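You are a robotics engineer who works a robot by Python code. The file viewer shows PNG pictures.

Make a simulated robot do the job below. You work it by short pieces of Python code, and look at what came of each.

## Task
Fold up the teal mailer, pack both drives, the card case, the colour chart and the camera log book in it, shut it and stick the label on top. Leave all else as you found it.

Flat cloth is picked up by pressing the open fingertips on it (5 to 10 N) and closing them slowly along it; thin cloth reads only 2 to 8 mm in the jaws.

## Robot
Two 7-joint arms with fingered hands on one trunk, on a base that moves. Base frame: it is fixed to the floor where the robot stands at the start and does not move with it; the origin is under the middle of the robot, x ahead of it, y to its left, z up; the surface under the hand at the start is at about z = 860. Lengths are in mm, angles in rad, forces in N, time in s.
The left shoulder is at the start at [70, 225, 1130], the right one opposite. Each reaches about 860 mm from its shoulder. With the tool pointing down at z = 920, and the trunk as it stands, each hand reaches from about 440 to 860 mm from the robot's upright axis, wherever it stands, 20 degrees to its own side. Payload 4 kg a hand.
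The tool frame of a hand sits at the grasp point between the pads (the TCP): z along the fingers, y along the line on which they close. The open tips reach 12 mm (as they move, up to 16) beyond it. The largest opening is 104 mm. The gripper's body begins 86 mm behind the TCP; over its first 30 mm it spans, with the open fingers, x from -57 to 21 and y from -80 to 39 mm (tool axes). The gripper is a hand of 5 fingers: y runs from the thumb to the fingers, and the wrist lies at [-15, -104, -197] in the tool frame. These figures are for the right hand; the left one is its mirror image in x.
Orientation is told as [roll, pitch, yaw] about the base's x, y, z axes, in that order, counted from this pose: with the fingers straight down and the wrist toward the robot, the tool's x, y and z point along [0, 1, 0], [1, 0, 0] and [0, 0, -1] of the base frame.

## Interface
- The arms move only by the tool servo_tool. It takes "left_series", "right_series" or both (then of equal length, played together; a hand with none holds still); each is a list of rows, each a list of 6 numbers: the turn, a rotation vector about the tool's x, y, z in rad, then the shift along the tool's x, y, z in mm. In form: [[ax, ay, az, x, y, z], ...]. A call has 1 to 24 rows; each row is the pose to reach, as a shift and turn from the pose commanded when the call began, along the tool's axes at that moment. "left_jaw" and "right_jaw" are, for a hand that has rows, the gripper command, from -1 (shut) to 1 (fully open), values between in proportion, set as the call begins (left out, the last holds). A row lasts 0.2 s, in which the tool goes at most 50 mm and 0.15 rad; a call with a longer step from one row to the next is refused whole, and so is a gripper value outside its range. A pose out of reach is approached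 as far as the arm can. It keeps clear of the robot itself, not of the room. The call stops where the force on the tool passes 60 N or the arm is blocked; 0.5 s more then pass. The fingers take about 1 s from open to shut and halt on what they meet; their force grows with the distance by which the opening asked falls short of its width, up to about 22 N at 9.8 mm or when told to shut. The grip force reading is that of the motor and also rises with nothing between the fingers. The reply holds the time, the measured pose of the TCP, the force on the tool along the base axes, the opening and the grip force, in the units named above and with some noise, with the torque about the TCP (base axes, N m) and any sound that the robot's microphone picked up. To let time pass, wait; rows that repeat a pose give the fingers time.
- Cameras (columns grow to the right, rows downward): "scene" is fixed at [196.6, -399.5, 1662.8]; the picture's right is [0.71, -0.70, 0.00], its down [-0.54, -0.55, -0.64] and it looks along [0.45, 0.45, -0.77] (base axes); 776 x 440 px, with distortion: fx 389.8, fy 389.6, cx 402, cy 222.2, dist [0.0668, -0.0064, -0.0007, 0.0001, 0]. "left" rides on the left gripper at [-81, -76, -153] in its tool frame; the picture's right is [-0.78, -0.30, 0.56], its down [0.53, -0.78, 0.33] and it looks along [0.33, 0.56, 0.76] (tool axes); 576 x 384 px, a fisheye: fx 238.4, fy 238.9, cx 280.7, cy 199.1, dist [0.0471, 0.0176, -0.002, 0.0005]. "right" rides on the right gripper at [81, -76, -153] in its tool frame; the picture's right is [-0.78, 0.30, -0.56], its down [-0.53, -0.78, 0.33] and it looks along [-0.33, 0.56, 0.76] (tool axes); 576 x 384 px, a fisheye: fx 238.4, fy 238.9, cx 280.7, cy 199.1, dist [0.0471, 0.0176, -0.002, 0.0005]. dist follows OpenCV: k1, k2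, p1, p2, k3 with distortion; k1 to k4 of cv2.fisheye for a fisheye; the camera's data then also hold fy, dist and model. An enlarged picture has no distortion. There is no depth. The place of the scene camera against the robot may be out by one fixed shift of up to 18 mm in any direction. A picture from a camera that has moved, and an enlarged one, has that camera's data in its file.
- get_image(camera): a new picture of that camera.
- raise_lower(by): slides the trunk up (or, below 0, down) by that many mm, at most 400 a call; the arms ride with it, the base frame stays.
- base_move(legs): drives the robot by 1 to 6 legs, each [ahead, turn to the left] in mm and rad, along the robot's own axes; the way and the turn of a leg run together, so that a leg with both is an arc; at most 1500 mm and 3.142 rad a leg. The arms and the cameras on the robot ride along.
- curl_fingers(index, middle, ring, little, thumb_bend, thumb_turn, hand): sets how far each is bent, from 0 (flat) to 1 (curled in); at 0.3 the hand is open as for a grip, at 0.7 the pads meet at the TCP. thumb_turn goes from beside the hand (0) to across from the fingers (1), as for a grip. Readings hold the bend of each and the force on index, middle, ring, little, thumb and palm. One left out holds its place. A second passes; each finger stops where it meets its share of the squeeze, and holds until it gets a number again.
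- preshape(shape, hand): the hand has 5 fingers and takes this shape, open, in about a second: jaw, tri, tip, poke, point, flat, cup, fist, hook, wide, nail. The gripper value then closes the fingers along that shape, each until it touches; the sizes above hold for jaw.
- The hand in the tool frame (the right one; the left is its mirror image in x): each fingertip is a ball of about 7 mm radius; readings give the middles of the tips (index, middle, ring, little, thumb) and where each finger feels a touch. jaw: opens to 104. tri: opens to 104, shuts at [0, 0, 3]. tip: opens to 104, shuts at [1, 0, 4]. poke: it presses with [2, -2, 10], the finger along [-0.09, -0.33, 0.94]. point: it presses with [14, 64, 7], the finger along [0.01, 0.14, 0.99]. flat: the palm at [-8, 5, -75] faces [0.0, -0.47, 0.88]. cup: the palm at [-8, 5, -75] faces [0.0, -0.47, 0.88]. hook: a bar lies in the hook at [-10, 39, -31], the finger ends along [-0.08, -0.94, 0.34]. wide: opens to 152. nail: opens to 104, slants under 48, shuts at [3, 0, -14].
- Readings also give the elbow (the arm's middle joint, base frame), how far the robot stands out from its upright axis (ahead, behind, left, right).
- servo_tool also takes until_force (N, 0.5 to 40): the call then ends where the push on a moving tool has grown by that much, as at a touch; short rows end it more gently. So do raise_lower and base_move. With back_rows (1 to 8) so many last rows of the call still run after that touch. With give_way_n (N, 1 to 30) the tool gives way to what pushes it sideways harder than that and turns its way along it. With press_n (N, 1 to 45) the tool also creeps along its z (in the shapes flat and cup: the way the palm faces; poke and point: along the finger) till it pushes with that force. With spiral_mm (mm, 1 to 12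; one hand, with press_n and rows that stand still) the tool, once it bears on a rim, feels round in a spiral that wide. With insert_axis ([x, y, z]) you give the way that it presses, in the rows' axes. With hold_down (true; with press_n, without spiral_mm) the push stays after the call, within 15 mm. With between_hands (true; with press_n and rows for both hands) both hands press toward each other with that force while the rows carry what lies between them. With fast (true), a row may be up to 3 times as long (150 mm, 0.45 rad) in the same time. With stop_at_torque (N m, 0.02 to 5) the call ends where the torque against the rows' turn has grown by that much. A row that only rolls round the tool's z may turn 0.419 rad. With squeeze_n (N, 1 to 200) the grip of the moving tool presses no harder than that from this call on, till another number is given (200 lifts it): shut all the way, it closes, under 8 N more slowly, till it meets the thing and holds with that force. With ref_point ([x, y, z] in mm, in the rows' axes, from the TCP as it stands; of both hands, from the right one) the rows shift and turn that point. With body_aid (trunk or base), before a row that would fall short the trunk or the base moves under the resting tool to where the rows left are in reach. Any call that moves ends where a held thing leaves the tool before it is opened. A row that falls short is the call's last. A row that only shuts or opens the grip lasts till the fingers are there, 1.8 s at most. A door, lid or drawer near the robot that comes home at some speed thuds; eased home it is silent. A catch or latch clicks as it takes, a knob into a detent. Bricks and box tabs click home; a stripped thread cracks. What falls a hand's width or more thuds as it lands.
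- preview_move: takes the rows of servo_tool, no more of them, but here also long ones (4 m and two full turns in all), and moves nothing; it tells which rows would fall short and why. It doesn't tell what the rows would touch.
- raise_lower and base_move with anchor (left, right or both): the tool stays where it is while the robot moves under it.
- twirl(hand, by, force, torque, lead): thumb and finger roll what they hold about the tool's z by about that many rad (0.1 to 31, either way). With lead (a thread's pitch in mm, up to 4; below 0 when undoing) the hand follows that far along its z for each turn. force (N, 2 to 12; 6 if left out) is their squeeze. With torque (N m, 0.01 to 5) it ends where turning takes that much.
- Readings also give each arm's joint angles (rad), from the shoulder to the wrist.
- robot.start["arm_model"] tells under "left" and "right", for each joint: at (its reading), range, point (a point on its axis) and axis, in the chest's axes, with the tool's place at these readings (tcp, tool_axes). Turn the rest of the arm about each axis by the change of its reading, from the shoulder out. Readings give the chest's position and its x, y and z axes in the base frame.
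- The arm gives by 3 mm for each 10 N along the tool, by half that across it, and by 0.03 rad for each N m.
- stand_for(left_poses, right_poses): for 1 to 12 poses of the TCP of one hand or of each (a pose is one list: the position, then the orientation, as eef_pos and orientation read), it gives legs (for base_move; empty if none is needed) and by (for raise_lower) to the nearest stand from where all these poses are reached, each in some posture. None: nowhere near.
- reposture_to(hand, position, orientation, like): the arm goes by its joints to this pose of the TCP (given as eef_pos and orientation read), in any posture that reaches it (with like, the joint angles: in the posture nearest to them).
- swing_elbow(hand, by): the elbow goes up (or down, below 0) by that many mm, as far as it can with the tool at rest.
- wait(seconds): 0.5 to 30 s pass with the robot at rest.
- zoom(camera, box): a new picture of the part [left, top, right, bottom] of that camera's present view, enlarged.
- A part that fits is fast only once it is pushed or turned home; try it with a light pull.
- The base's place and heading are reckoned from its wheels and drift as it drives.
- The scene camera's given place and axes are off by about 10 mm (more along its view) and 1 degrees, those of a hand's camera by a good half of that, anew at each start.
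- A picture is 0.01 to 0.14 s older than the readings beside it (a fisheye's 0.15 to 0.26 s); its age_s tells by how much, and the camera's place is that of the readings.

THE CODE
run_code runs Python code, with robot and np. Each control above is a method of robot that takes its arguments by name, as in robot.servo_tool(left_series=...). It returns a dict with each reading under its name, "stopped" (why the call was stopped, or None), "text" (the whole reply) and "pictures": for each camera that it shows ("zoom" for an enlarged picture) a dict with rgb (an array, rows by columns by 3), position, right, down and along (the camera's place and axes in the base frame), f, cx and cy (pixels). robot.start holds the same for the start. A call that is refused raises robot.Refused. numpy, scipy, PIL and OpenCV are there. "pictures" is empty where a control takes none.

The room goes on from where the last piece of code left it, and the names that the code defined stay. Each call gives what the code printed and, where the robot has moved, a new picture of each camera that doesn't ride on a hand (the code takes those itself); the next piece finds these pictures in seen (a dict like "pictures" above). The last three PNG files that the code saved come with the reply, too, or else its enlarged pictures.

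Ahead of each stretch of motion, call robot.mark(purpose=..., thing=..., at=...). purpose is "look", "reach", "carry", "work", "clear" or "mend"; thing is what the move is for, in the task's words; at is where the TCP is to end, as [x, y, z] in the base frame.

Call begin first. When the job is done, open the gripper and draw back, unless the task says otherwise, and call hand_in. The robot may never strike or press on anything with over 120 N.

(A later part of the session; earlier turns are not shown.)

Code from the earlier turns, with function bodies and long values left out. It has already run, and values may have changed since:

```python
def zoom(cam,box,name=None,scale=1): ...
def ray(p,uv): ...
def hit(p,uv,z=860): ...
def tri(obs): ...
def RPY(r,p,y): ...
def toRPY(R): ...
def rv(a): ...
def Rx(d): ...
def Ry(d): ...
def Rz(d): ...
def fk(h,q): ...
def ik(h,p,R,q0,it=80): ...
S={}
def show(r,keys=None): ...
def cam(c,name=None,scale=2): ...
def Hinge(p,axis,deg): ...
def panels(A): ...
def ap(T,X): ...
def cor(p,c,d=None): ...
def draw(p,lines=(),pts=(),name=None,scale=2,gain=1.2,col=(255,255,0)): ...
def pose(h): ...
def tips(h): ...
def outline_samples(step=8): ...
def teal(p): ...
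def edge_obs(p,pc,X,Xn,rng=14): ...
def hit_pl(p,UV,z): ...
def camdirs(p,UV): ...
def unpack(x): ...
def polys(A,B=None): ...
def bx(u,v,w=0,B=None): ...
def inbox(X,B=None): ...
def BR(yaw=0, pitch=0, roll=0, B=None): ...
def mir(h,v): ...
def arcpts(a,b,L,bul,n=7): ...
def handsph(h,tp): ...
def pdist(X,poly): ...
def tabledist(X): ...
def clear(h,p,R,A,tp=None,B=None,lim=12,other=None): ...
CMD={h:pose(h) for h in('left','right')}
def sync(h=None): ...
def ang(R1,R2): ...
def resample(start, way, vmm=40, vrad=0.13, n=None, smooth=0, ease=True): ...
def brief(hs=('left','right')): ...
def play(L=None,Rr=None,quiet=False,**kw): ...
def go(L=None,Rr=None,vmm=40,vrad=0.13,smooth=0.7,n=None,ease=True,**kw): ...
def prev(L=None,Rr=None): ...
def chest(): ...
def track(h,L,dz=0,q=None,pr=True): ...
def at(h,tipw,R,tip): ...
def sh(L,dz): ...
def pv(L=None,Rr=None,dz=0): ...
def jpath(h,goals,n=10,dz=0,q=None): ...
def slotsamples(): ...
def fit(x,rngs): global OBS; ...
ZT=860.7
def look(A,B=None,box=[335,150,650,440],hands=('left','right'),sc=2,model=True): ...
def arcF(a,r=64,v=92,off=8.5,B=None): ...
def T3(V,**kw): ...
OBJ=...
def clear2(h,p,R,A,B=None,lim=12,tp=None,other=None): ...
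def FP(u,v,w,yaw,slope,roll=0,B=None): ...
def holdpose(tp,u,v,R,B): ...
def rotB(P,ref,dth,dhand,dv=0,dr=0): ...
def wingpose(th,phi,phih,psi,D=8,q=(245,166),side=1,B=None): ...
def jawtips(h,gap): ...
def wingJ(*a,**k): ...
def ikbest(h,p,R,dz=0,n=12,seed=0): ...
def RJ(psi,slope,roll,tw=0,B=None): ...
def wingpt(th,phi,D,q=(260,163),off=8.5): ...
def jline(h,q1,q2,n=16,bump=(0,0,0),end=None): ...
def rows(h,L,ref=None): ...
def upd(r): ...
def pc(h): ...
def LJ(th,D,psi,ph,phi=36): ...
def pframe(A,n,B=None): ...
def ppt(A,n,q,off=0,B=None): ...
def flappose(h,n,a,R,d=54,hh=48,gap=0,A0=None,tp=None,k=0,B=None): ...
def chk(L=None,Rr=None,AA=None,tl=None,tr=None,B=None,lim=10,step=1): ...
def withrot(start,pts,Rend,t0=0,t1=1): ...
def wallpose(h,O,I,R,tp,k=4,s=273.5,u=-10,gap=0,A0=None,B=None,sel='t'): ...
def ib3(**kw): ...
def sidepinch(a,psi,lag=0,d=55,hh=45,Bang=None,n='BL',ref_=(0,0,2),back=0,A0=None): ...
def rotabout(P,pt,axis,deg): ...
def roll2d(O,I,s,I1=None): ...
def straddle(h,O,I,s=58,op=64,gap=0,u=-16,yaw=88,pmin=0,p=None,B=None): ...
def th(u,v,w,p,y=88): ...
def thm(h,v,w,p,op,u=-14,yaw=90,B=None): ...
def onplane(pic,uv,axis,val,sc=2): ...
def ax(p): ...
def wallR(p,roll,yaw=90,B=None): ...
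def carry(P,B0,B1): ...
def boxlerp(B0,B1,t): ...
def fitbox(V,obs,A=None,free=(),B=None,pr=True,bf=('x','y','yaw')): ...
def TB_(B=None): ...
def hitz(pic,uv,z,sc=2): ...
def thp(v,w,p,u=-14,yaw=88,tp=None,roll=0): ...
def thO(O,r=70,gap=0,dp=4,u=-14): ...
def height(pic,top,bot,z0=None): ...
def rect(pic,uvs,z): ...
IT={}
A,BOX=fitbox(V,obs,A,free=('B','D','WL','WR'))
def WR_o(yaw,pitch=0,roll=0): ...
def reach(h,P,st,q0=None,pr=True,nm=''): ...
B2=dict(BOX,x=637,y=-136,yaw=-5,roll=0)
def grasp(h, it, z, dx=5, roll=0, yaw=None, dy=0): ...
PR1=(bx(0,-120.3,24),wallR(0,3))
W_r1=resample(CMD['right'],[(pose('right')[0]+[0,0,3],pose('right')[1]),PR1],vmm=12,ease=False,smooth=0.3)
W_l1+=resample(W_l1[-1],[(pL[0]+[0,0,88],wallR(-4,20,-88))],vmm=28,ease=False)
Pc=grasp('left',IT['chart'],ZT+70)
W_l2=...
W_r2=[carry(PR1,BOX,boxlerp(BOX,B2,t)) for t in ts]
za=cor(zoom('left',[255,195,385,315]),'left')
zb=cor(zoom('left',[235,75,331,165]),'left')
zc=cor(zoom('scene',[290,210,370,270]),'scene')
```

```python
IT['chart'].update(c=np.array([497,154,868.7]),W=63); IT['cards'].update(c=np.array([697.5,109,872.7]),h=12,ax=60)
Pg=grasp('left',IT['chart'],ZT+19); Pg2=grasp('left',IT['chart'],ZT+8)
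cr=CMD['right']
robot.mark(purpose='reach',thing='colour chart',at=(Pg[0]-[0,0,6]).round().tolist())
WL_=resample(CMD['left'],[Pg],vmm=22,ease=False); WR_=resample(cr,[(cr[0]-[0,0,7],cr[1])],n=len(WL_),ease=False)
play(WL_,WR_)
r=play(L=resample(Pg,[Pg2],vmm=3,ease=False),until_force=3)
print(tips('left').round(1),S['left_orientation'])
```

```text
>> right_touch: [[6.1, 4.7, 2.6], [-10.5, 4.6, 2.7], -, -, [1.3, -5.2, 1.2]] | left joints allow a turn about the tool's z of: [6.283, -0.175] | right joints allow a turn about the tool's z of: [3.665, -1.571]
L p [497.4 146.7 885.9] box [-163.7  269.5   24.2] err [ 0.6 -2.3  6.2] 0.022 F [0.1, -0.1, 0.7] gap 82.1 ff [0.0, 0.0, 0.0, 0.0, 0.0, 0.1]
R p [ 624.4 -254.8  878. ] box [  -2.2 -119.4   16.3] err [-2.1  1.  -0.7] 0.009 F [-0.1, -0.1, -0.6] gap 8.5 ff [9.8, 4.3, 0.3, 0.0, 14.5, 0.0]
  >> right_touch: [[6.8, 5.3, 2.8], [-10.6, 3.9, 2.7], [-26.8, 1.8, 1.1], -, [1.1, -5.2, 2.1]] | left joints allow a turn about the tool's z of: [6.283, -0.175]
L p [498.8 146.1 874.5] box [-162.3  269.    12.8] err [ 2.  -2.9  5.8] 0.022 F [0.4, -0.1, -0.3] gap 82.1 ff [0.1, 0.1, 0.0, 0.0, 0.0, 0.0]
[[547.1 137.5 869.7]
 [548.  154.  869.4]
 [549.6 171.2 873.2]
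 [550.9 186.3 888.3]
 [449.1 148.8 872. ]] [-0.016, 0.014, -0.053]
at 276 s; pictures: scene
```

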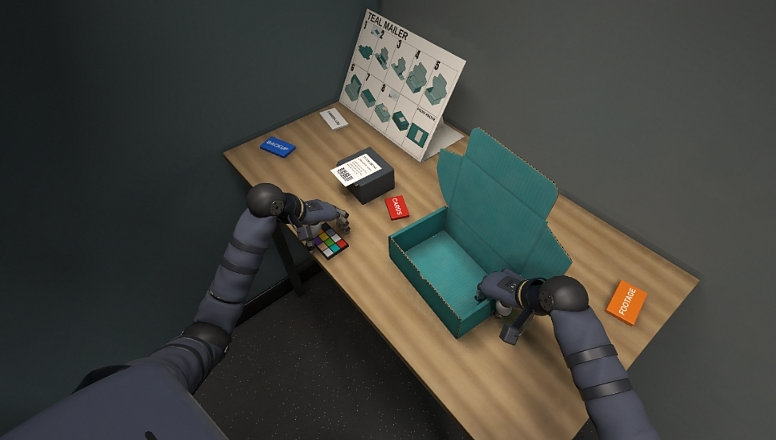

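```python
c=CMD['left']; Rn=WR_o(-2.8,-1.3,0.5)
r=play(L=resample(c,[(c[0]+[-1.5,2,-3.5],Rn)],n=2,ease=False),until_force=3)
print(tips('left').round(1),S['left_orientation'])
c=CMD['left']; cr=CMD['right']
robot.mark(purpose='reach',thing='colour chart: pinch it',at=pose('left')[0].round().tolist())
play(L=[c]*4,left_jaw=-1,squeeze_n=9)
print(tips('left').round(1))
za=cor(cam('left'),'left'); draw(za,[],[],'a.png',2,gain=1.5)
```

```text
>> left_touch: [-, [11.9, 50.5, 12.0], -, -, -] | right_touch: [[6.8, 5.2, 2.6], [-10.3, 3.9, 2.5], [-26.1, 1.8, 1.4], -, [1.3, -5.3, 1.6]] | left joints allow a turn about the tool's z of: [6.283, -0.175]
L p [496.9 148.  870.4] box [-164.3  270.7    8.7] err [ 1.6 -3.   5.2] 0.025 F [0.0, -1.0, 1.8] gap 82.0 ff [0.0, 1.5, 0.0, 0.0, 0.0, 0.0]
[[545.3 139.3 866.6]
 [546.  156.1 867.6]
 [547.8 173.  870.3]
 [548.8 188.1 885.5]
 [447.3 150.8 866.9]] [-0.01, -0.007, -0.055]
  >> left_mean force: [-0.25, 0.06, 2.79] | left_touch: [[-5.5, 30.9, 4.9], [12.2, 32.8, 7.0], [26.7, 30.5, 2.9], -, [-0.7, -33.9, 5.6]] | right_mean force: [0.16, -0.05, -0.97] | right_touch: [[5.6, 4.2, 3.0], [-10.0, 3.7, 3.9], [-28.5, 2.1, 0.5], -, [0.6, -5.4, 1.8]] | left joints allow a turn about the tool's z of: [6.283, -0.175]
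L p [497.  148.6 872.1] box [-164.3  271.3   10.4] err [ 1.7 -2.4  6.9] 0.022 F [-0.3, 0.1, 2.9] gap 59.5 ff [4.4, 3.1, 1.1, 0.0, 9.1, 0.1]
[[533.9 141.5 868.6]
 [535.  157.9 868.7]
 [534.  174.7 872.8]
 [532.5 188.9 884.6]
 [459.3 151.2 868.9]]
at 279 s; pictures: scene, a.png
```

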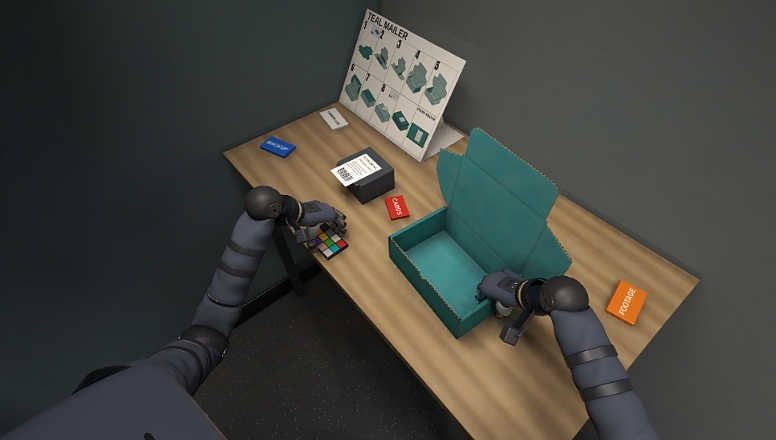

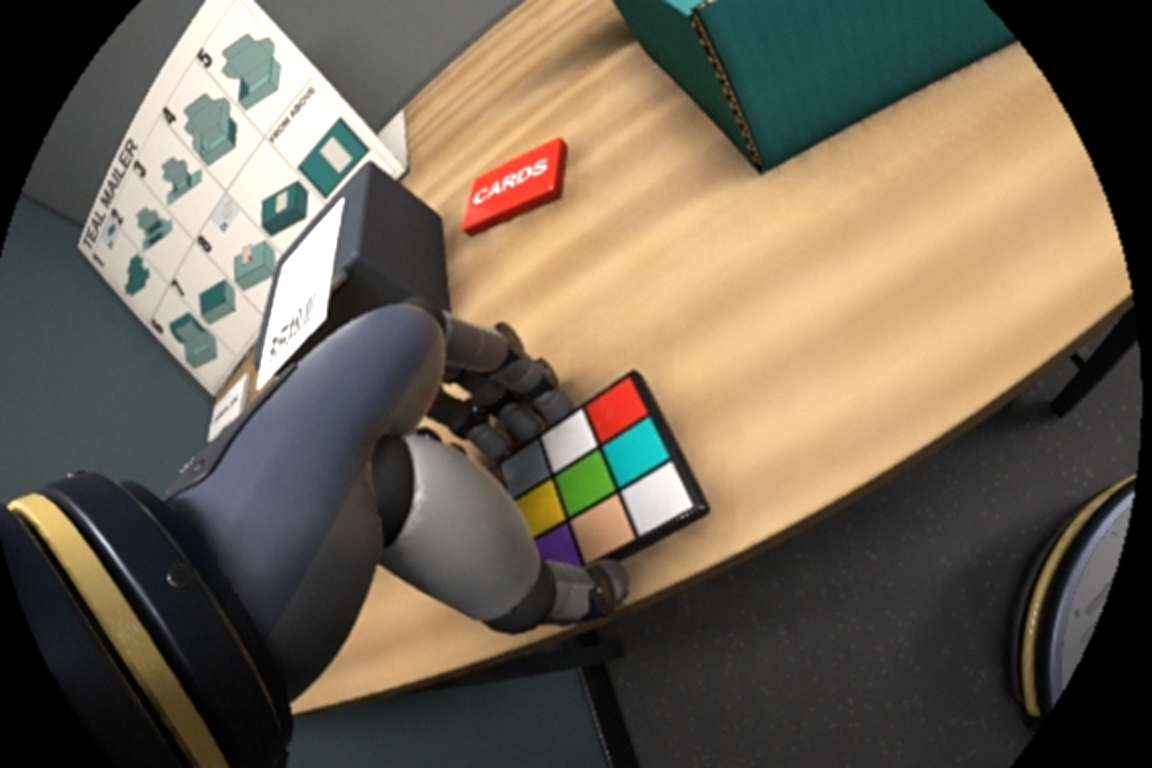

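```python
V=look(A,model=False,box=[350,100,650,380])
```

```text
at 279 s; pictures: a.png, b.png, c.png
```

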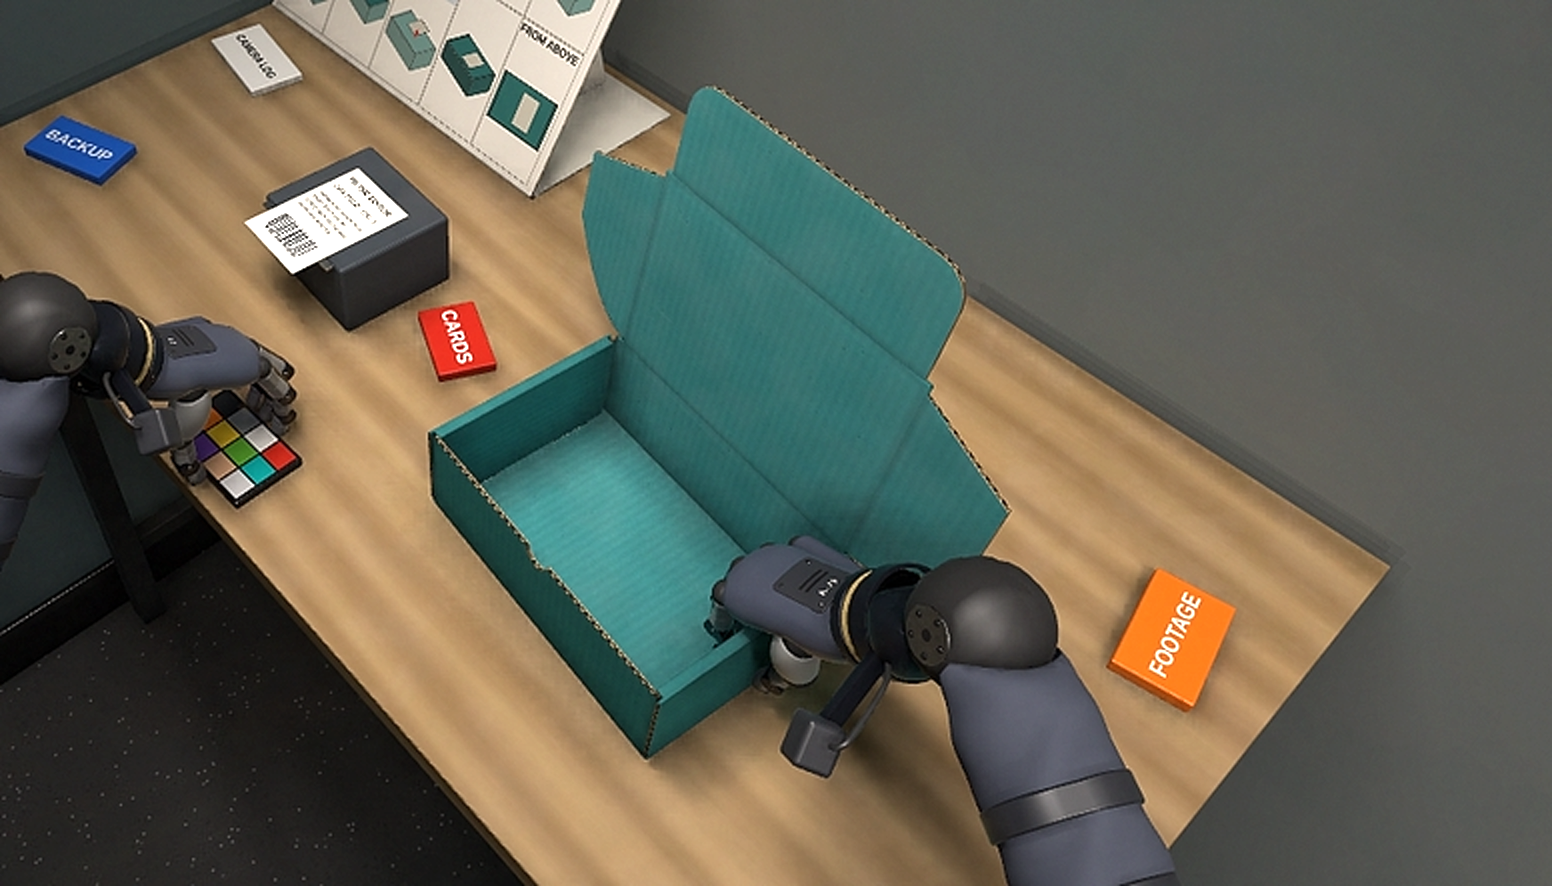

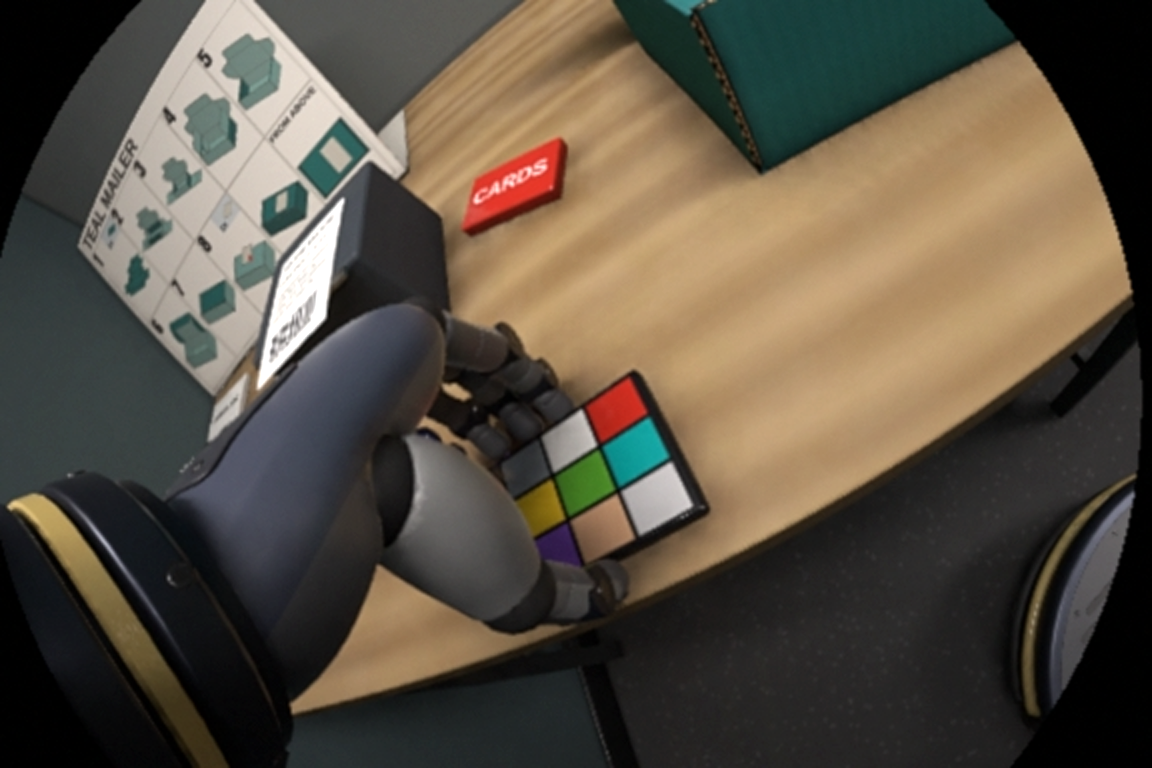

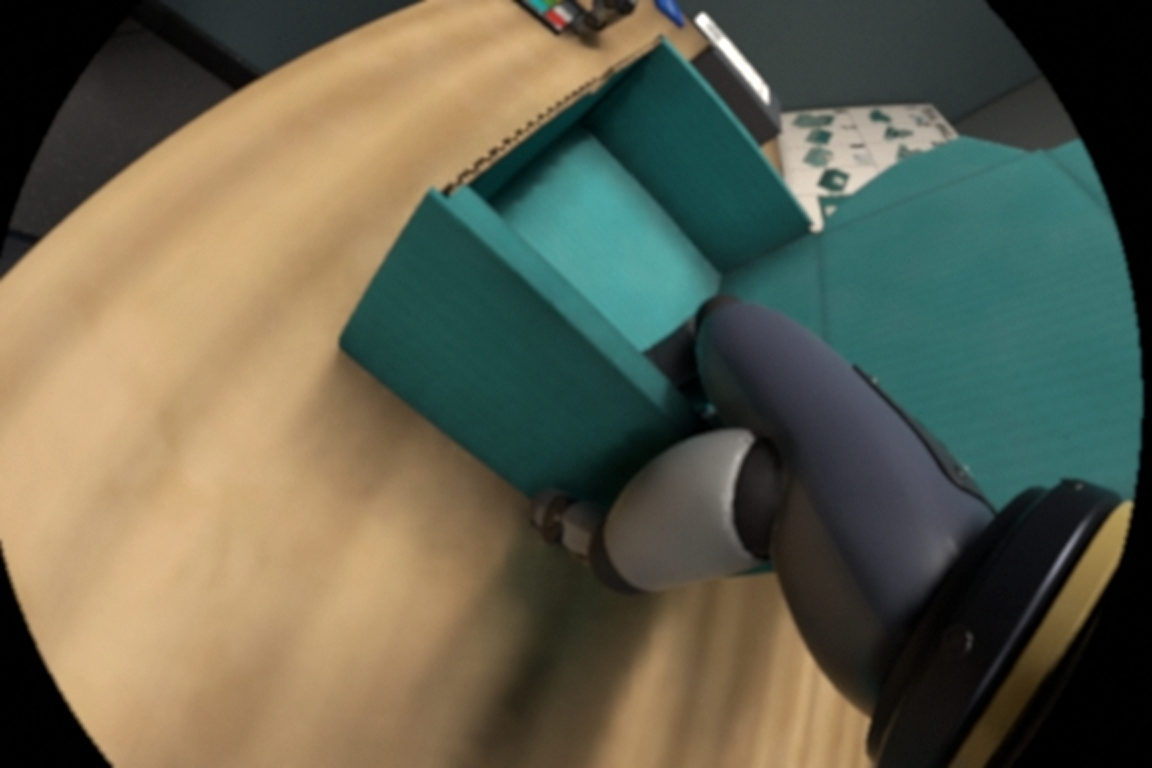

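```python
obs=[('scene',(648,758),'base',(-84,-127)),('scene',(432,497),'base',(-84,127)),('scene',(429,433),'OL',(-84.7,211)),('scene',(657,698),'F',(-168,-123)),('scene',(611,337),'OL',(84.7,211)),
('scene',(670,172),'D',(330,117)),('scene',(932,383),'D',(330,-117)),('scene',(597,152),'WL',(298,191)),('scene',(1009,510),'WR',(298,-191)),
('left',(764,172),'base',(-84,127)),('left',(694,12),'OL',(-84.7,211)),
('right',(340,344),'base',(-84,-127)),('right',(445,193),'F',(-168,-123)),('right',(662,37),'OL',(-84.7,211)),('right',(957,138),'WL',(298,191)),('right',(818,232),'B',(168,123))]
A,BOX=fitbox(V,obs,A,free=('B','D','WL','WR'))
eu=bx(1,0,0)-bx(0,0,0); ev=bx(0,1,0)-bx(0,0,0)
OBJ.pop('chart',None)
def rob():
    x,y,h=S['robot x, y, heading']; return np.array([x,y,0.]),np.degrees(h)
def inrob(a,l,z,yaw=0,pitch=0,roll=0):
    o,h=rob(); return (o+Rz(h)@np.array([a,l,0.])+[0,0,z],WR_o(h+yaw,pitch,roll))
c=CMD['left']; Rp=BR(-90,0,0)
Pab=(bx(-8,42,122),Rp)
way=[(c[0]+[0,0,22],c[1])]+withrot((c[0]+[0,0,22],c[1]),[c[0]+[8,-20,90],bx(-55,150,135),Pab[0]],Rp,0,0.85)
WL_=resample(c,way,vmm=36,smooth=0.7)
cr=CMD['right']; PRk=inrob(410,-215,1000,80)
WR_=[cr]+resample(cr,[(cr[0]+[0,0,92],cr[1]),PRk],vmm=36,smooth=0.6,n=len(WL_)-1)
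print(len(WL_),len(WR_)); chk(WL_,WR_,tl=jawtips('left',60),tr=jawtips('right',44),lim=14); pv(WL_,WR_); track('right',[PRk]); track('left',WL_[::4]+[Pab])
```

```text
{'x': 632.7, 'y': -131.5, 'yaw': -10.1, 'z': 861.7, 'roll': 0.0} {'F': 91.5, 'B': 87.5, 'D': -4.5, 'WL': -2.8, 'BL': 90.0, 'BR': 90.0, 'FR': 90.0, 'OR': 90.0, 'IR': 180.0, 'WR': 3.8, 'FL': 90.0, 'OL': 90.0, 'IL': 180.0} [1.8 3.4 1.7 3.5 2.4 2.3 2.1 1.9 0.5 1.  1.3 1.  2.4 2.4 7.  1.4]
15 15
0 [('L', [-184.0, 253.0, 18.0], {'table': ('tT', 9)}), ('R', [16.0, -123.0, 17.0], {'base': ('iT', 5), 'OR': ('palm', 11), 'SR': ('palm', 7), 'IR': ('palm', 7), 'table': ('iT', 7)})]
3 [('R', [15.0, -124.0, 80.0], {'IR': ('iT', 13)})]
4 [('R', [12.0, -130.0, 100.0], {'SR': ('iT', 12), 'IR': ('iT', 12)})]
every row is in reach
  q [ 1.16  1.19 -0.88  2.09  1.92 -1.35 -0.53] e 0 0.00 margin 0.42 elbow [ 200. -526. 1094.] wrist [ 408. -319. 1197.]
  q [ 0.38  0.57  0.16  1.86 -2.39  1.62  2.96] e 0 0.00 margin 0.04 elbow [190. 406. 887.] wrist [ 437.  408. 1075.]
  q [ 0.99  1.15 -0.76  1.7  -1.57  1.23  2.82] e 0 0.00 margin 0.19 elbow [ 201.  521. 1069.] wrist [ 480.  416. 1154.]
  q [ 1.52  0.91 -1.35  1.33 -1.16  1.3   2.27] e 0 0.00 margin 0.71 elbow [ 289.  472. 1130.] wrist [ 577.  368. 1180.]
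  q [ 1.62  0.5  -1.5   0.91 -0.97  1.52  1.81] e 0 0.00 margin 0.49 elbow [ 369.  365. 1154.] wrist [ 659.  260. 1187.]
  q [ 1.62  0.31 -1.51  0.74 -0.95  1.6   1.67] e 0 0.00 margin 0.40 elbow [ 389.  308. 1154.] wrist [ 679.  198. 1181.]
at 279 s; pictures: scene
```

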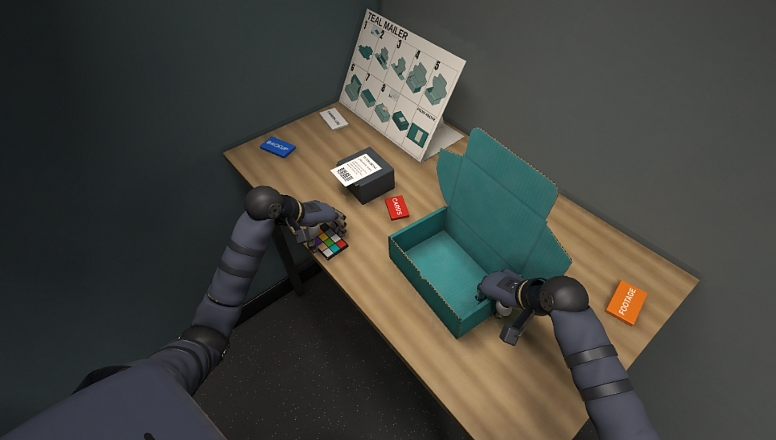

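```python
Ppl=(bx(-8,42,13.5),Rp)
Wd=resample(Pab,[Ppl],vmm=30); chk(L=Wd,tl=jawtips('left',72),lim=12)
robot.mark(purpose='carry',thing='colour chart',at=Ppl[0].round().tolist())
r=play(WL_,WR_,right_jaw=44/52-1)
if not r['stopped']:
    r=play(L=Wd)
    print(tips('left').round(1))
V=look(A,model=False,box=[350,100,650,380])
```

```text
4 [('L', [-8.0, 42.0, 14.0], {'base': ('mT', 1), 'table': ('mT', 3)})]
  >> left_touch: [[-6.4, 32.4, 4.0], [11.9, 31.8, 4.8], [25.6, 32.3, 5.5], -, [1.4, -31.9, 3.1]] | left joints allow a turn about the tool's z of: [0.175, -1.047] | right joints allow a turn about the tool's z of: [3.491, -2.793]
L p [634.2 -90.1 990.4] box [ -5.8  41.1 128.7] err [ 2.  -1.3  6.7] 0.025 F [-0.4, 0.3, 0.4] gap 58.9 ff [4.9, 3.1, 0.9, 0.0, 8.8, 0.1]
R p [ 477.2 -443.9 1000.1] box [ -98.3 -334.8  138.4] err [-2.1 -0.2  0.1] 0.002 F [0.1, 0.0, -0.1] gap 42.5 ff [0.1, 0.0, 0.0, 0.0, 0.1, 0.1]
  >> left_touch: [[-5.9, 32.2, 4.5], [10.2, 32.1, 3.8], [27.2, 30.9, 6.1], -, [-0.9, -32.2, 2.9]] | left joints allow a turn about the tool's z of: [0.175, -1.047]
L p [634.  -92.7 882.1] box [-5.5 38.5 20.4] err [ 1.8 -3.9  6.9] 0.026 F [-0.3, 0.1, -0.6] gap 58.1 ff [5.9, 2.7, 0.6, 0.1, 8.9, 0.0]
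[[ 622.3 -128.5  879.2]
 [ 638.4 -131.6  879.2]
 [ 655.1 -130.9  883.1]
 [ 669.6 -132.8  894.9]
 [ 639.5  -54.6  877.8]]
at 284 s; pictures: scene, a.png, b.png, c.png
```

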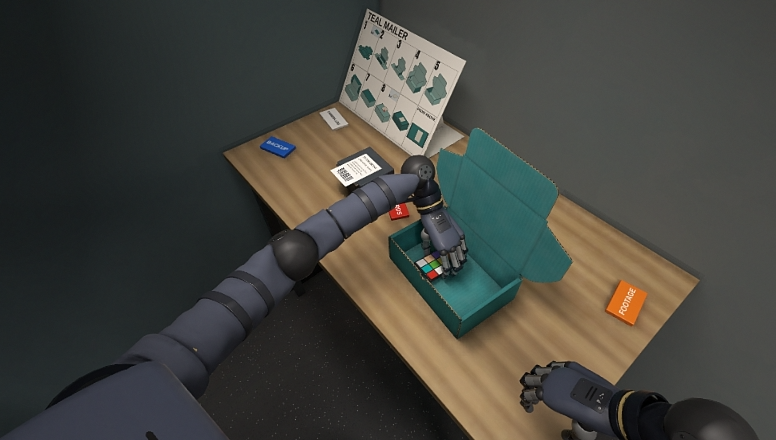

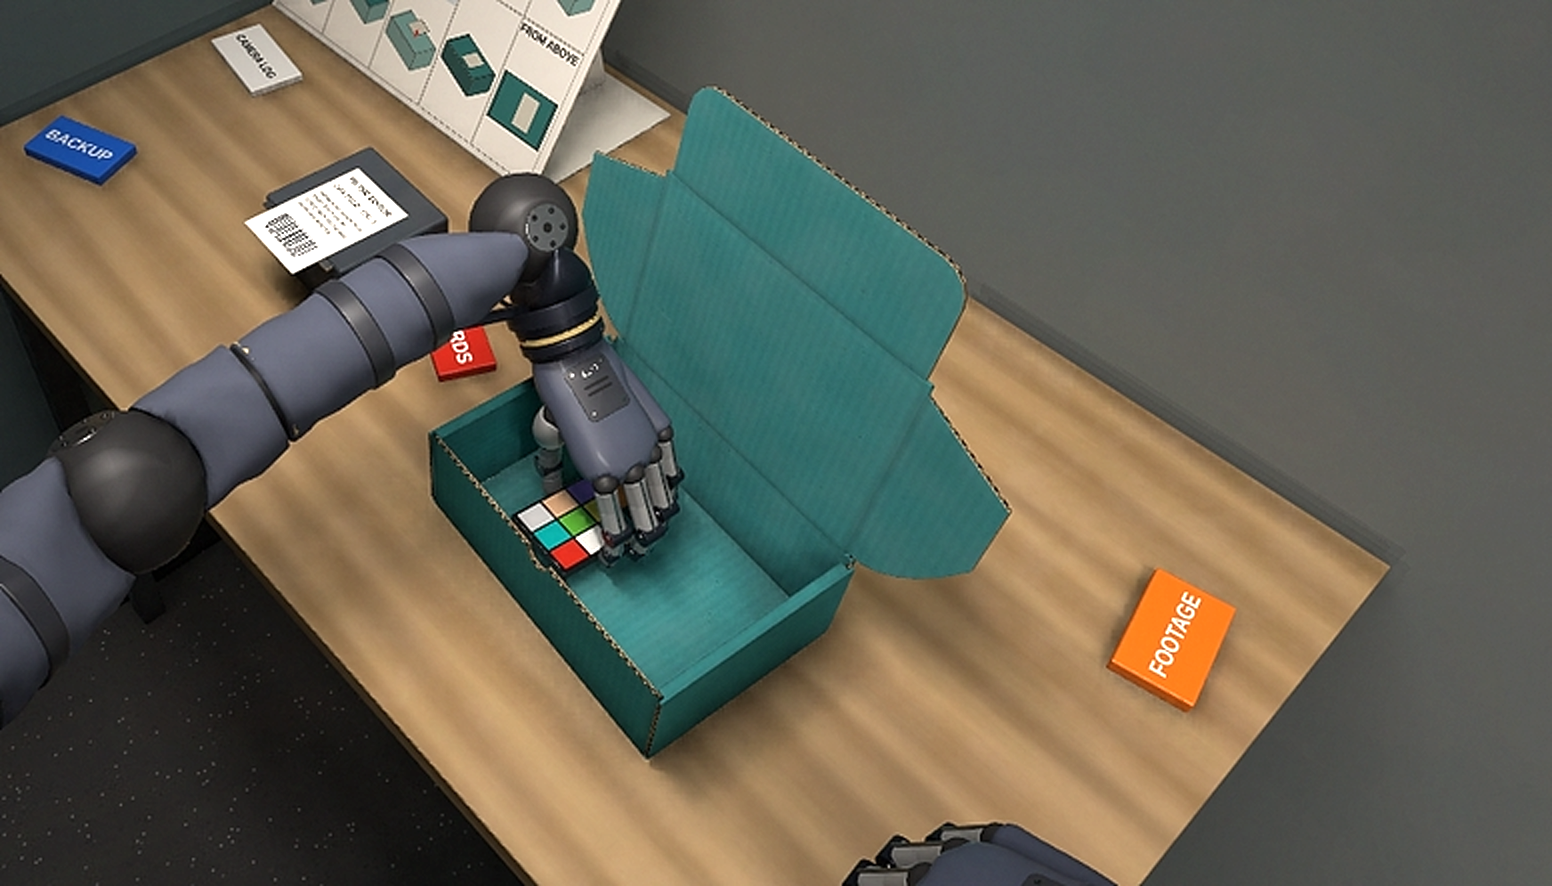

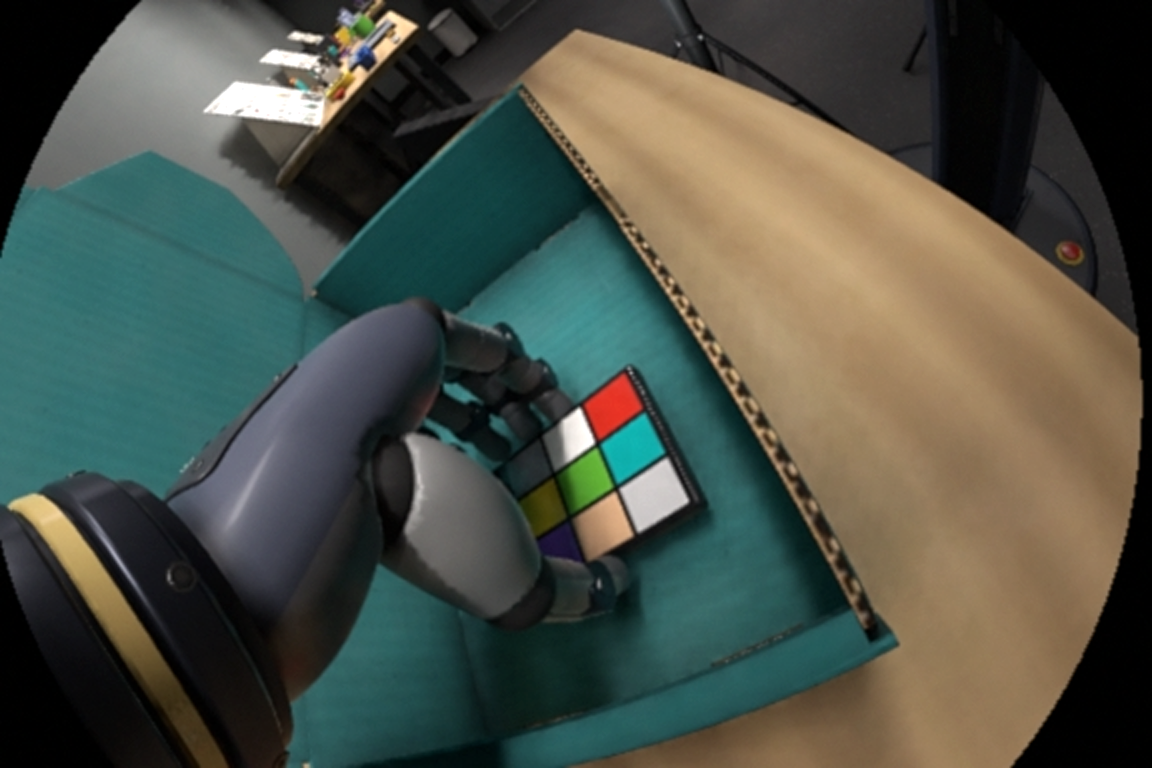

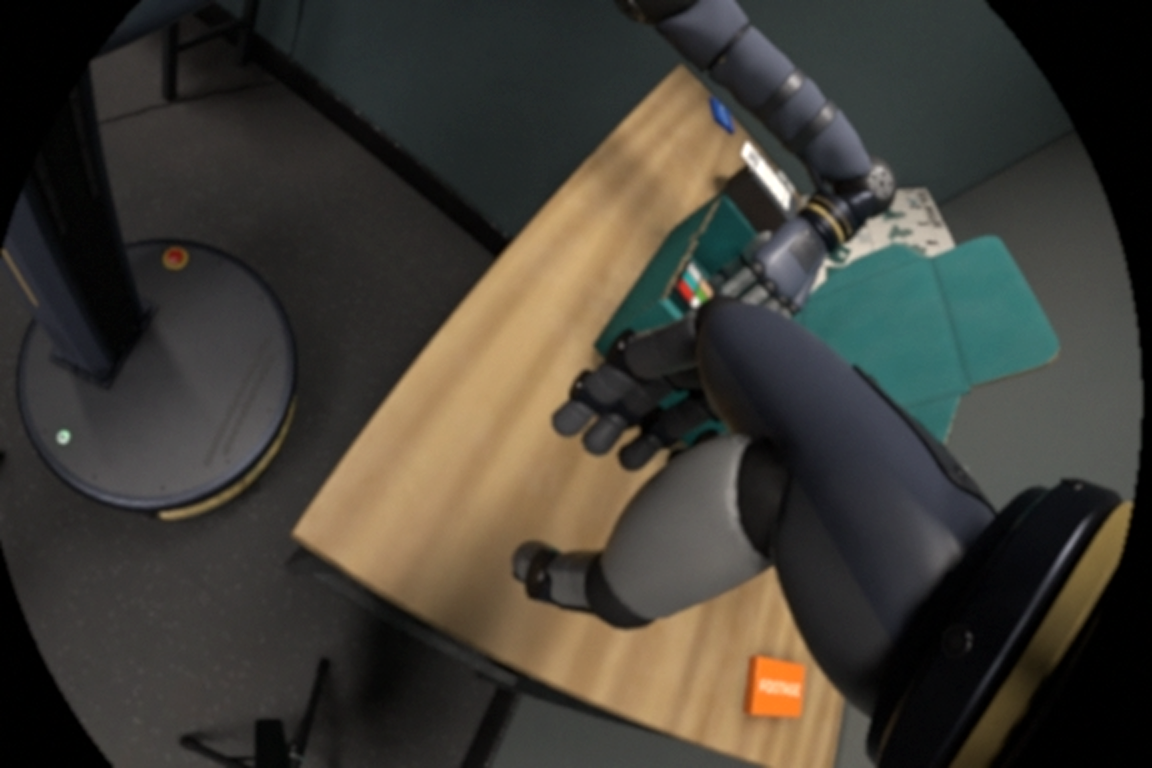

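```python
brief()
print(IT)
print(BOX,A)
```

```text
L p [634.  -92.7 882.1] box [-5.5 38.5 20.4] err [ 1.8 -3.9  6.9] 0.026 F [-0.3, 0.1, -0.6] gap 58.1 ff [5.9, 2.7, 0.6, 0.1, 8.9, 0.0]
R p [ 477.4 -443.6  999.8] box [ -98.1 -334.5  138.1] err [-1.9  0.1 -0.2] 0.01 F [0.3, 0.0, 0.1] gap 42.5 ff [0.0, 0.1, 0.1, 0.1, 0.1, 0.1]
{'backup': {'c': array([616.4, 545.4, 870.5]), 'L': np.float64(93.9), 'W': np.float64(55.6), 'ax': np.float64(106.3), 'skew': np.float64(1.3), 'h': np.float64(9.811663447234082)}, 'log': {'c': array([831.3, 543.6, 867.6]), 'L': np.float64(105.4), 'W': np.float64(57.2), 'ax': np.float64(75.9), 'skew': np.float64(1.2), 'h': np.float64(6.905810848708711)}, 'cards': {'c': array([697.5, 109. , 872.7]), 'L': np.float64(74.0), 'W': np.float64(49.2), 'ax': 60, 'skew': np.float64(-0.1), 'h': 12}, 'printer': {'c': array([705.6, 235.8, 930.9]), 'L': np.float64(118.6), 'W': np.float64(108.0), 'ax': np.float64(82.1), 'skew': np.float64(0.7)}, 'label': {'c': array([676.8, 241.1, 931.9]), 'L': np.float64(115.1), 'W': np.float64(77.0), 'ax': np.float64(172.3), 'skew': np.float64(-1.1)}, 'footage': {'c': array([ 852., -441.,  874.]), 'L': 93, 'W': 55, 'ax': 7.3, 'h': 13}, 'chart': {'c': array([497. , 154. , 868.7]), 'L': 98, 'W': 63, 'ax': 87.2, 'h': 8}}
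{'x': 632.6920209306146, 'y': -131.54118094251965, 'yaw': -10.102548601361091, 'z': 861.7, 'roll': 0.0} {'F': 91.50807138418932, 'B': 87.53108478430212, 'D': -4.529481821716661, 'WL': -2.7841126790335746, 'BL': 90.0, 'BR': 90.0, 'FR': 90.0, 'OR': 90.0, 'IR': 180.0, 'WR': 3.76476211792159, 'FL': 90.0, 'OL': 90.0, 'IL': 180.0}
at 284 s; pictures: none, as the robot has not moved
```

```python
sync('left')
p,R=CMD['left']
tgt=(bx(-1,41,0)*[1,1,0]+[0,0,872.0],BR(-90,0,0))
print(tgt[0],ang(R,tgt[1]))
robot.mark(purpose='carry',thing='colour chart',at=tgt[0].round().tolist())
r=play(L=resample(CMD['left'],[tgt],vmm=4,vrad=0.05,ease=False),until_force=3)
V=look(A,box=[350,100,650,380],hands=('left',),model=False)
```

```text
[638.9 -91.  872. ] 0.02611681689433529
  >> left_touch: [[-6.2, 31.7, 4.0], [11.4, 30.8, 4.5], [27.4, 30.9, 4.0], -, [0.2, -33.7, 2.7]] | left joints allow a turn about the tool's z of: [0.175, -1.047] | stopped in row 3 (left hand): the force on the tool changed by as much as was asked; the commanded pose now lies on the row's line, as far along as the tool got
STOPPED: stopped in row 3 (left hand): the force on the tool changed by as much as was asked; the commanded pose now lies on the row's line, as far along as the tool got
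L p [636.9 -91.7 875.9] box [-2.8 40.  14.2] err [0. 0. 0.] 0.0 F [0.0, 0.7, 0.3] gap 58.1 ff [5.4, 3.2, 2.5, 0.1, 9.6, 0.1]
at 285 s; pictures: scene, a.png, b.png
```

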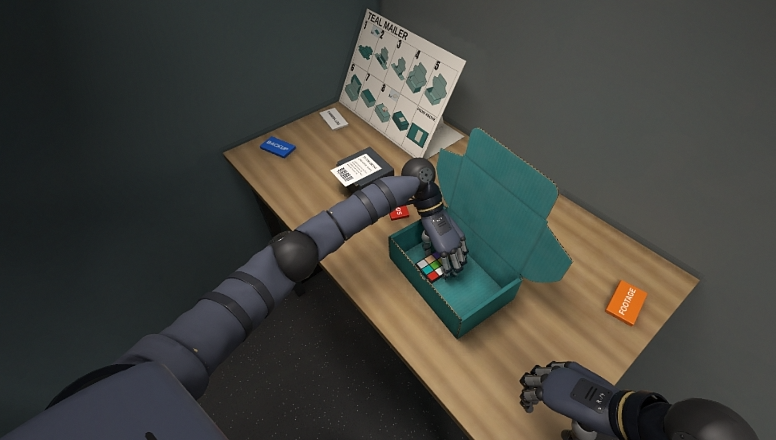

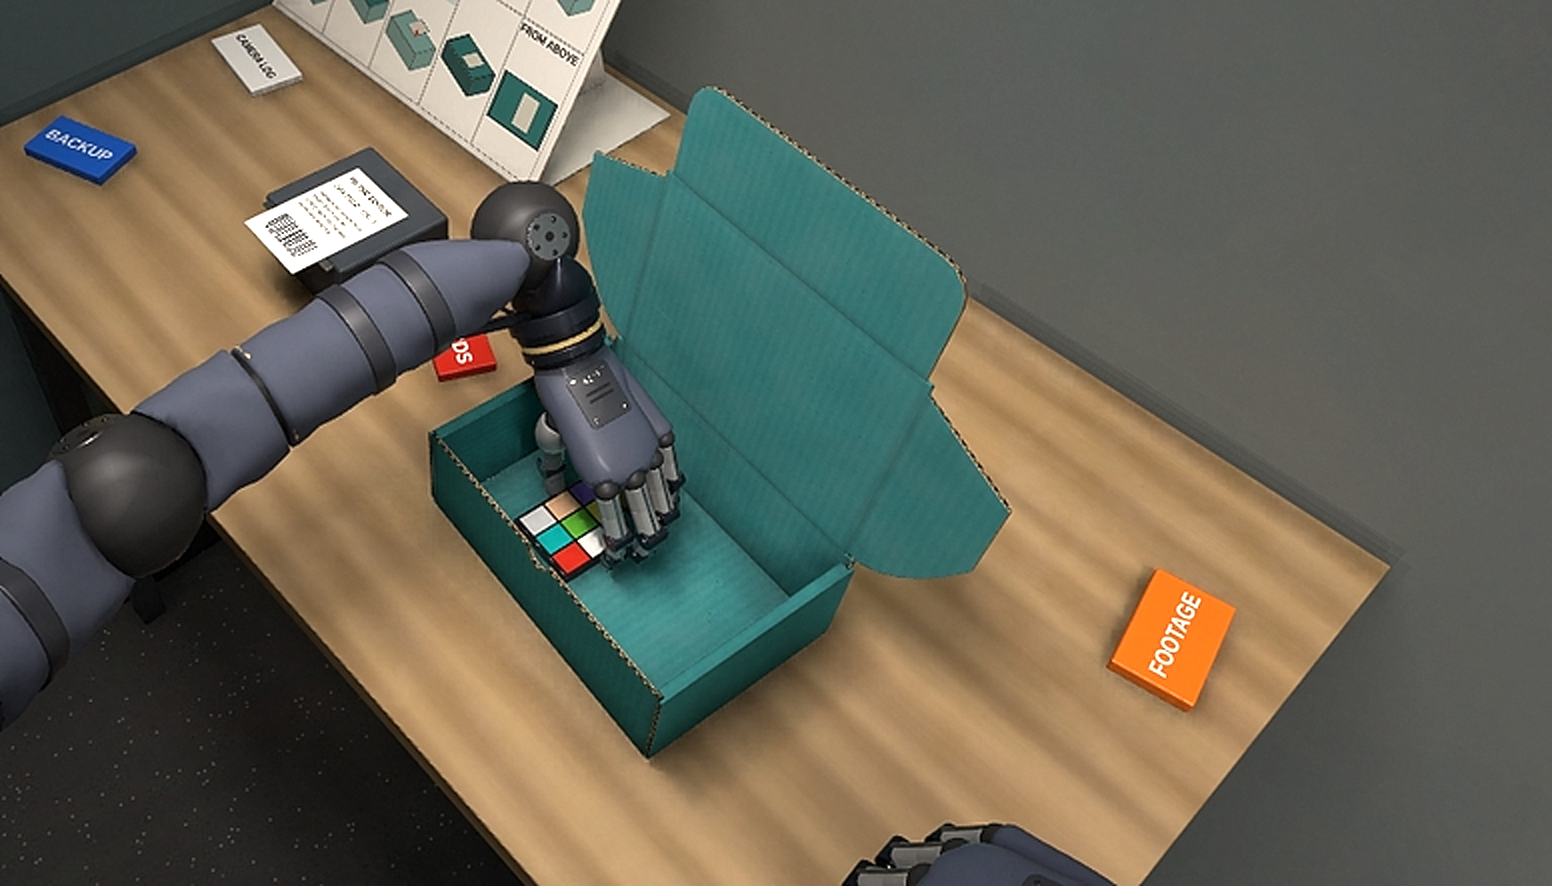

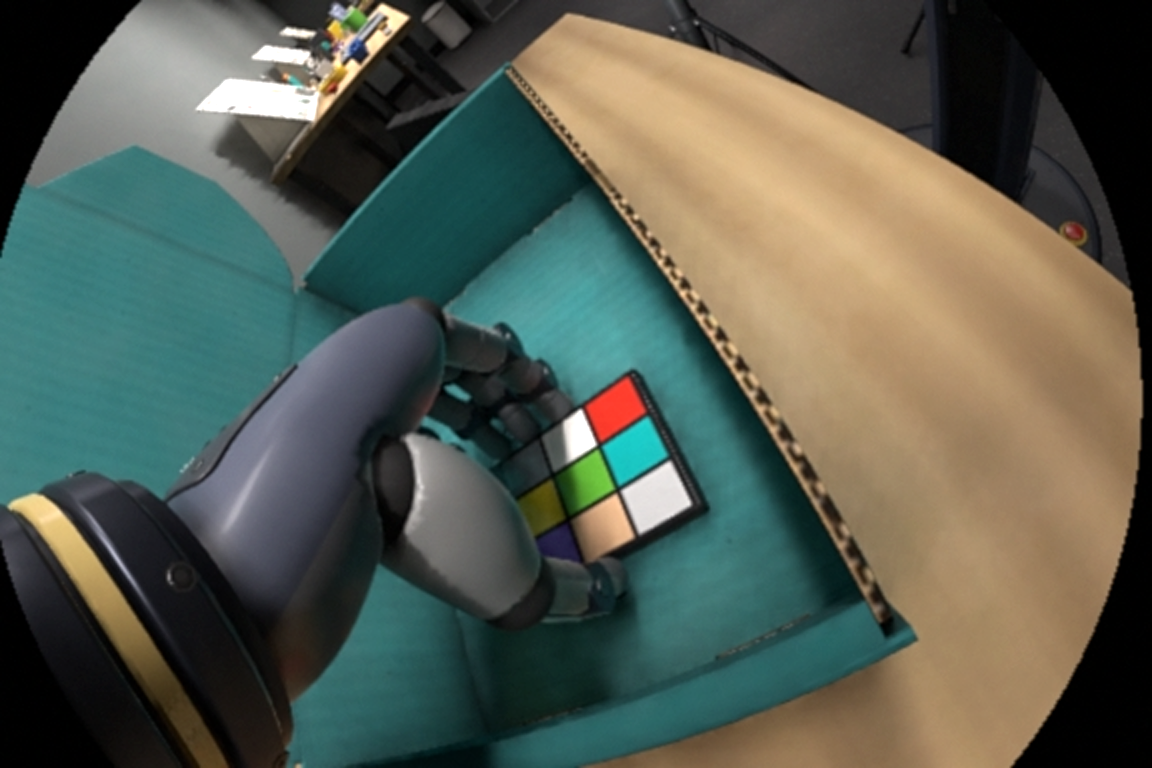

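```python
p,R=CMD['left']
G=grasp('left',IT['cards'],872,dx=5); print(G[0],inbox(G[0]))
pre=(G[0]+[0,0,45],G[1])
way=[(p+[0,0,112],R),(bx(-15,140,140),BR(-60,0,0)),(G[0]+[-10,-5,100],G[1]),pre]
Lp=resample(CMD['left'],way,vmm=42,vrad=0.13,smooth=0.6)
print(len(Lp))
chk(L=Lp+[G],tl=jawtips('left',72),lim=15)
pv(L=Lp+[G])
q=track('left',Lp[::2]+[G])
```

```text
[695.   104.67 872.  ] [ 19.91 243.48  10.3 ]
15
15 [('L', [20.0, 243.0, 10.0], {'table': ('mT', 0), 'cards': ('rT', 11)})]
every row is in reach
  q [ 1.45  0.29 -1.42  0.69 -1.08  1.54  1.58] e 0 0.00 margin 0.47 elbow [ 390.  299. 1101.] wrist [ 683.  197. 1093.]
  q [ 1.59  0.3  -1.49  0.71 -0.97  1.6   1.65] e 0 0.00 margin 0.41 elbow [ 391.  305. 1146.] wrist [ 683.  201. 1168.]
  q [ 1.63  0.42 -1.49  0.8  -0.97  1.52  1.81] e 0 0.00 margin 0.48 elbow [ 379.  341. 1157.] wrist [ 672.  245. 1190.]
  q [ 1.64  0.54 -1.49  0.88 -1.02  1.42  2.  ] e 0 0.00 margin 0.59 elbow [ 362.  378. 1158.] wrist [ 659.  294. 1196.]
  q [ 1.62  0.61 -1.48  0.91 -1.09  1.31  2.18] e 0 0.00 margin 0.70 elbow [ 351.  398. 1154.] wrist [ 651.  326. 1191.]
  q [ 1.6   0.65 -1.48  0.92 -1.18  1.19  2.37] e 0 0.00 margin 0.63 elbow [ 344.  409. 1148.] wrist [ 647.  347. 1180.]
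  q [ 1.57  0.66 -1.47  0.9  -1.29  1.1   2.55] e 0 0.00 margin 0.45 elbow [ 342.  412. 1139.] wrist [ 647.  360. 1163.]
  q [ 1.48  0.62 -1.44  0.81 -1.31  1.03  2.51] e 0 0.00 margin 0.49 elbow [ 348.  402. 1115.] wrist [ 657.  365. 1114.]
  q [ 1.4   0.61 -1.42  0.78 -1.31  0.97  2.46] e 0 0.00 margin 0.54 elbow [ 349.  397. 1092.] wrist [ 657.  365. 1069.]
at 285 s; pictures: scene
```

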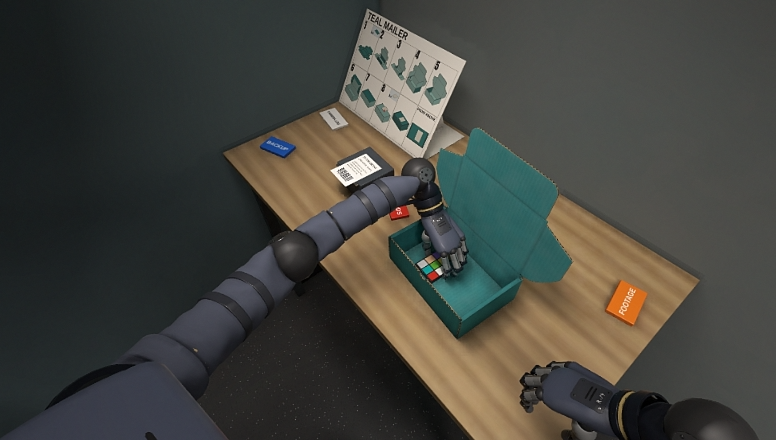

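```python
robot.mark(purpose='clear',thing='colour chart',at=(p+[0,0,112]).round().tolist())
r=play(L=[(p+[0,0,0.5],R)],left_jaw=0.40)
robot.mark(purpose='reach',thing='card case',at=G[0].round().tolist())
r=play(L=Lp)
V=look(A,box=[350,100,650,380],hands=('left',),model=False)
it=IT['cards']; a=np.radians(it['ax']); e1=np.array([np.cos(a),np.sin(a),0]); e2=np.array([-e1[1],e1[0],0])
PLc=[np.array([it['c']+s1*e1*it['L']/2+s2*e2*it['W']/2 for s1,s2 in((1,1),(1,-1),(-1,-1),(-1,1))])]
draw(V['left'],PLc,list(tips('left')),'b.png',2)
```

```text
>> left joints allow a turn about the tool's z of: [0.175, -1.047]
L p [636.2 -90.5 875.1] box [-3.7 41.  13.4] err [-0.7  1.2 -1.3] 0.01 F [0.7, 0.2, 0.6] gap 73.6 ff [0.1, 0.0, 0.0, 0.0, 0.1, 0.0]
  >> left joints allow a turn about the tool's z of: [0.349, -0.349]
L p [692.9 104.9 915.4] box [ 17.8 243.3  53.7] err [-2.1  0.2 -1.6] 0.007 F [0.3, 0.8, 0.5] gap 73.7 ff [0.0, 0.0, 0.0, 0.0, 0.0, 0.0]
at 290 s; pictures: scene, a.png, b.png
```

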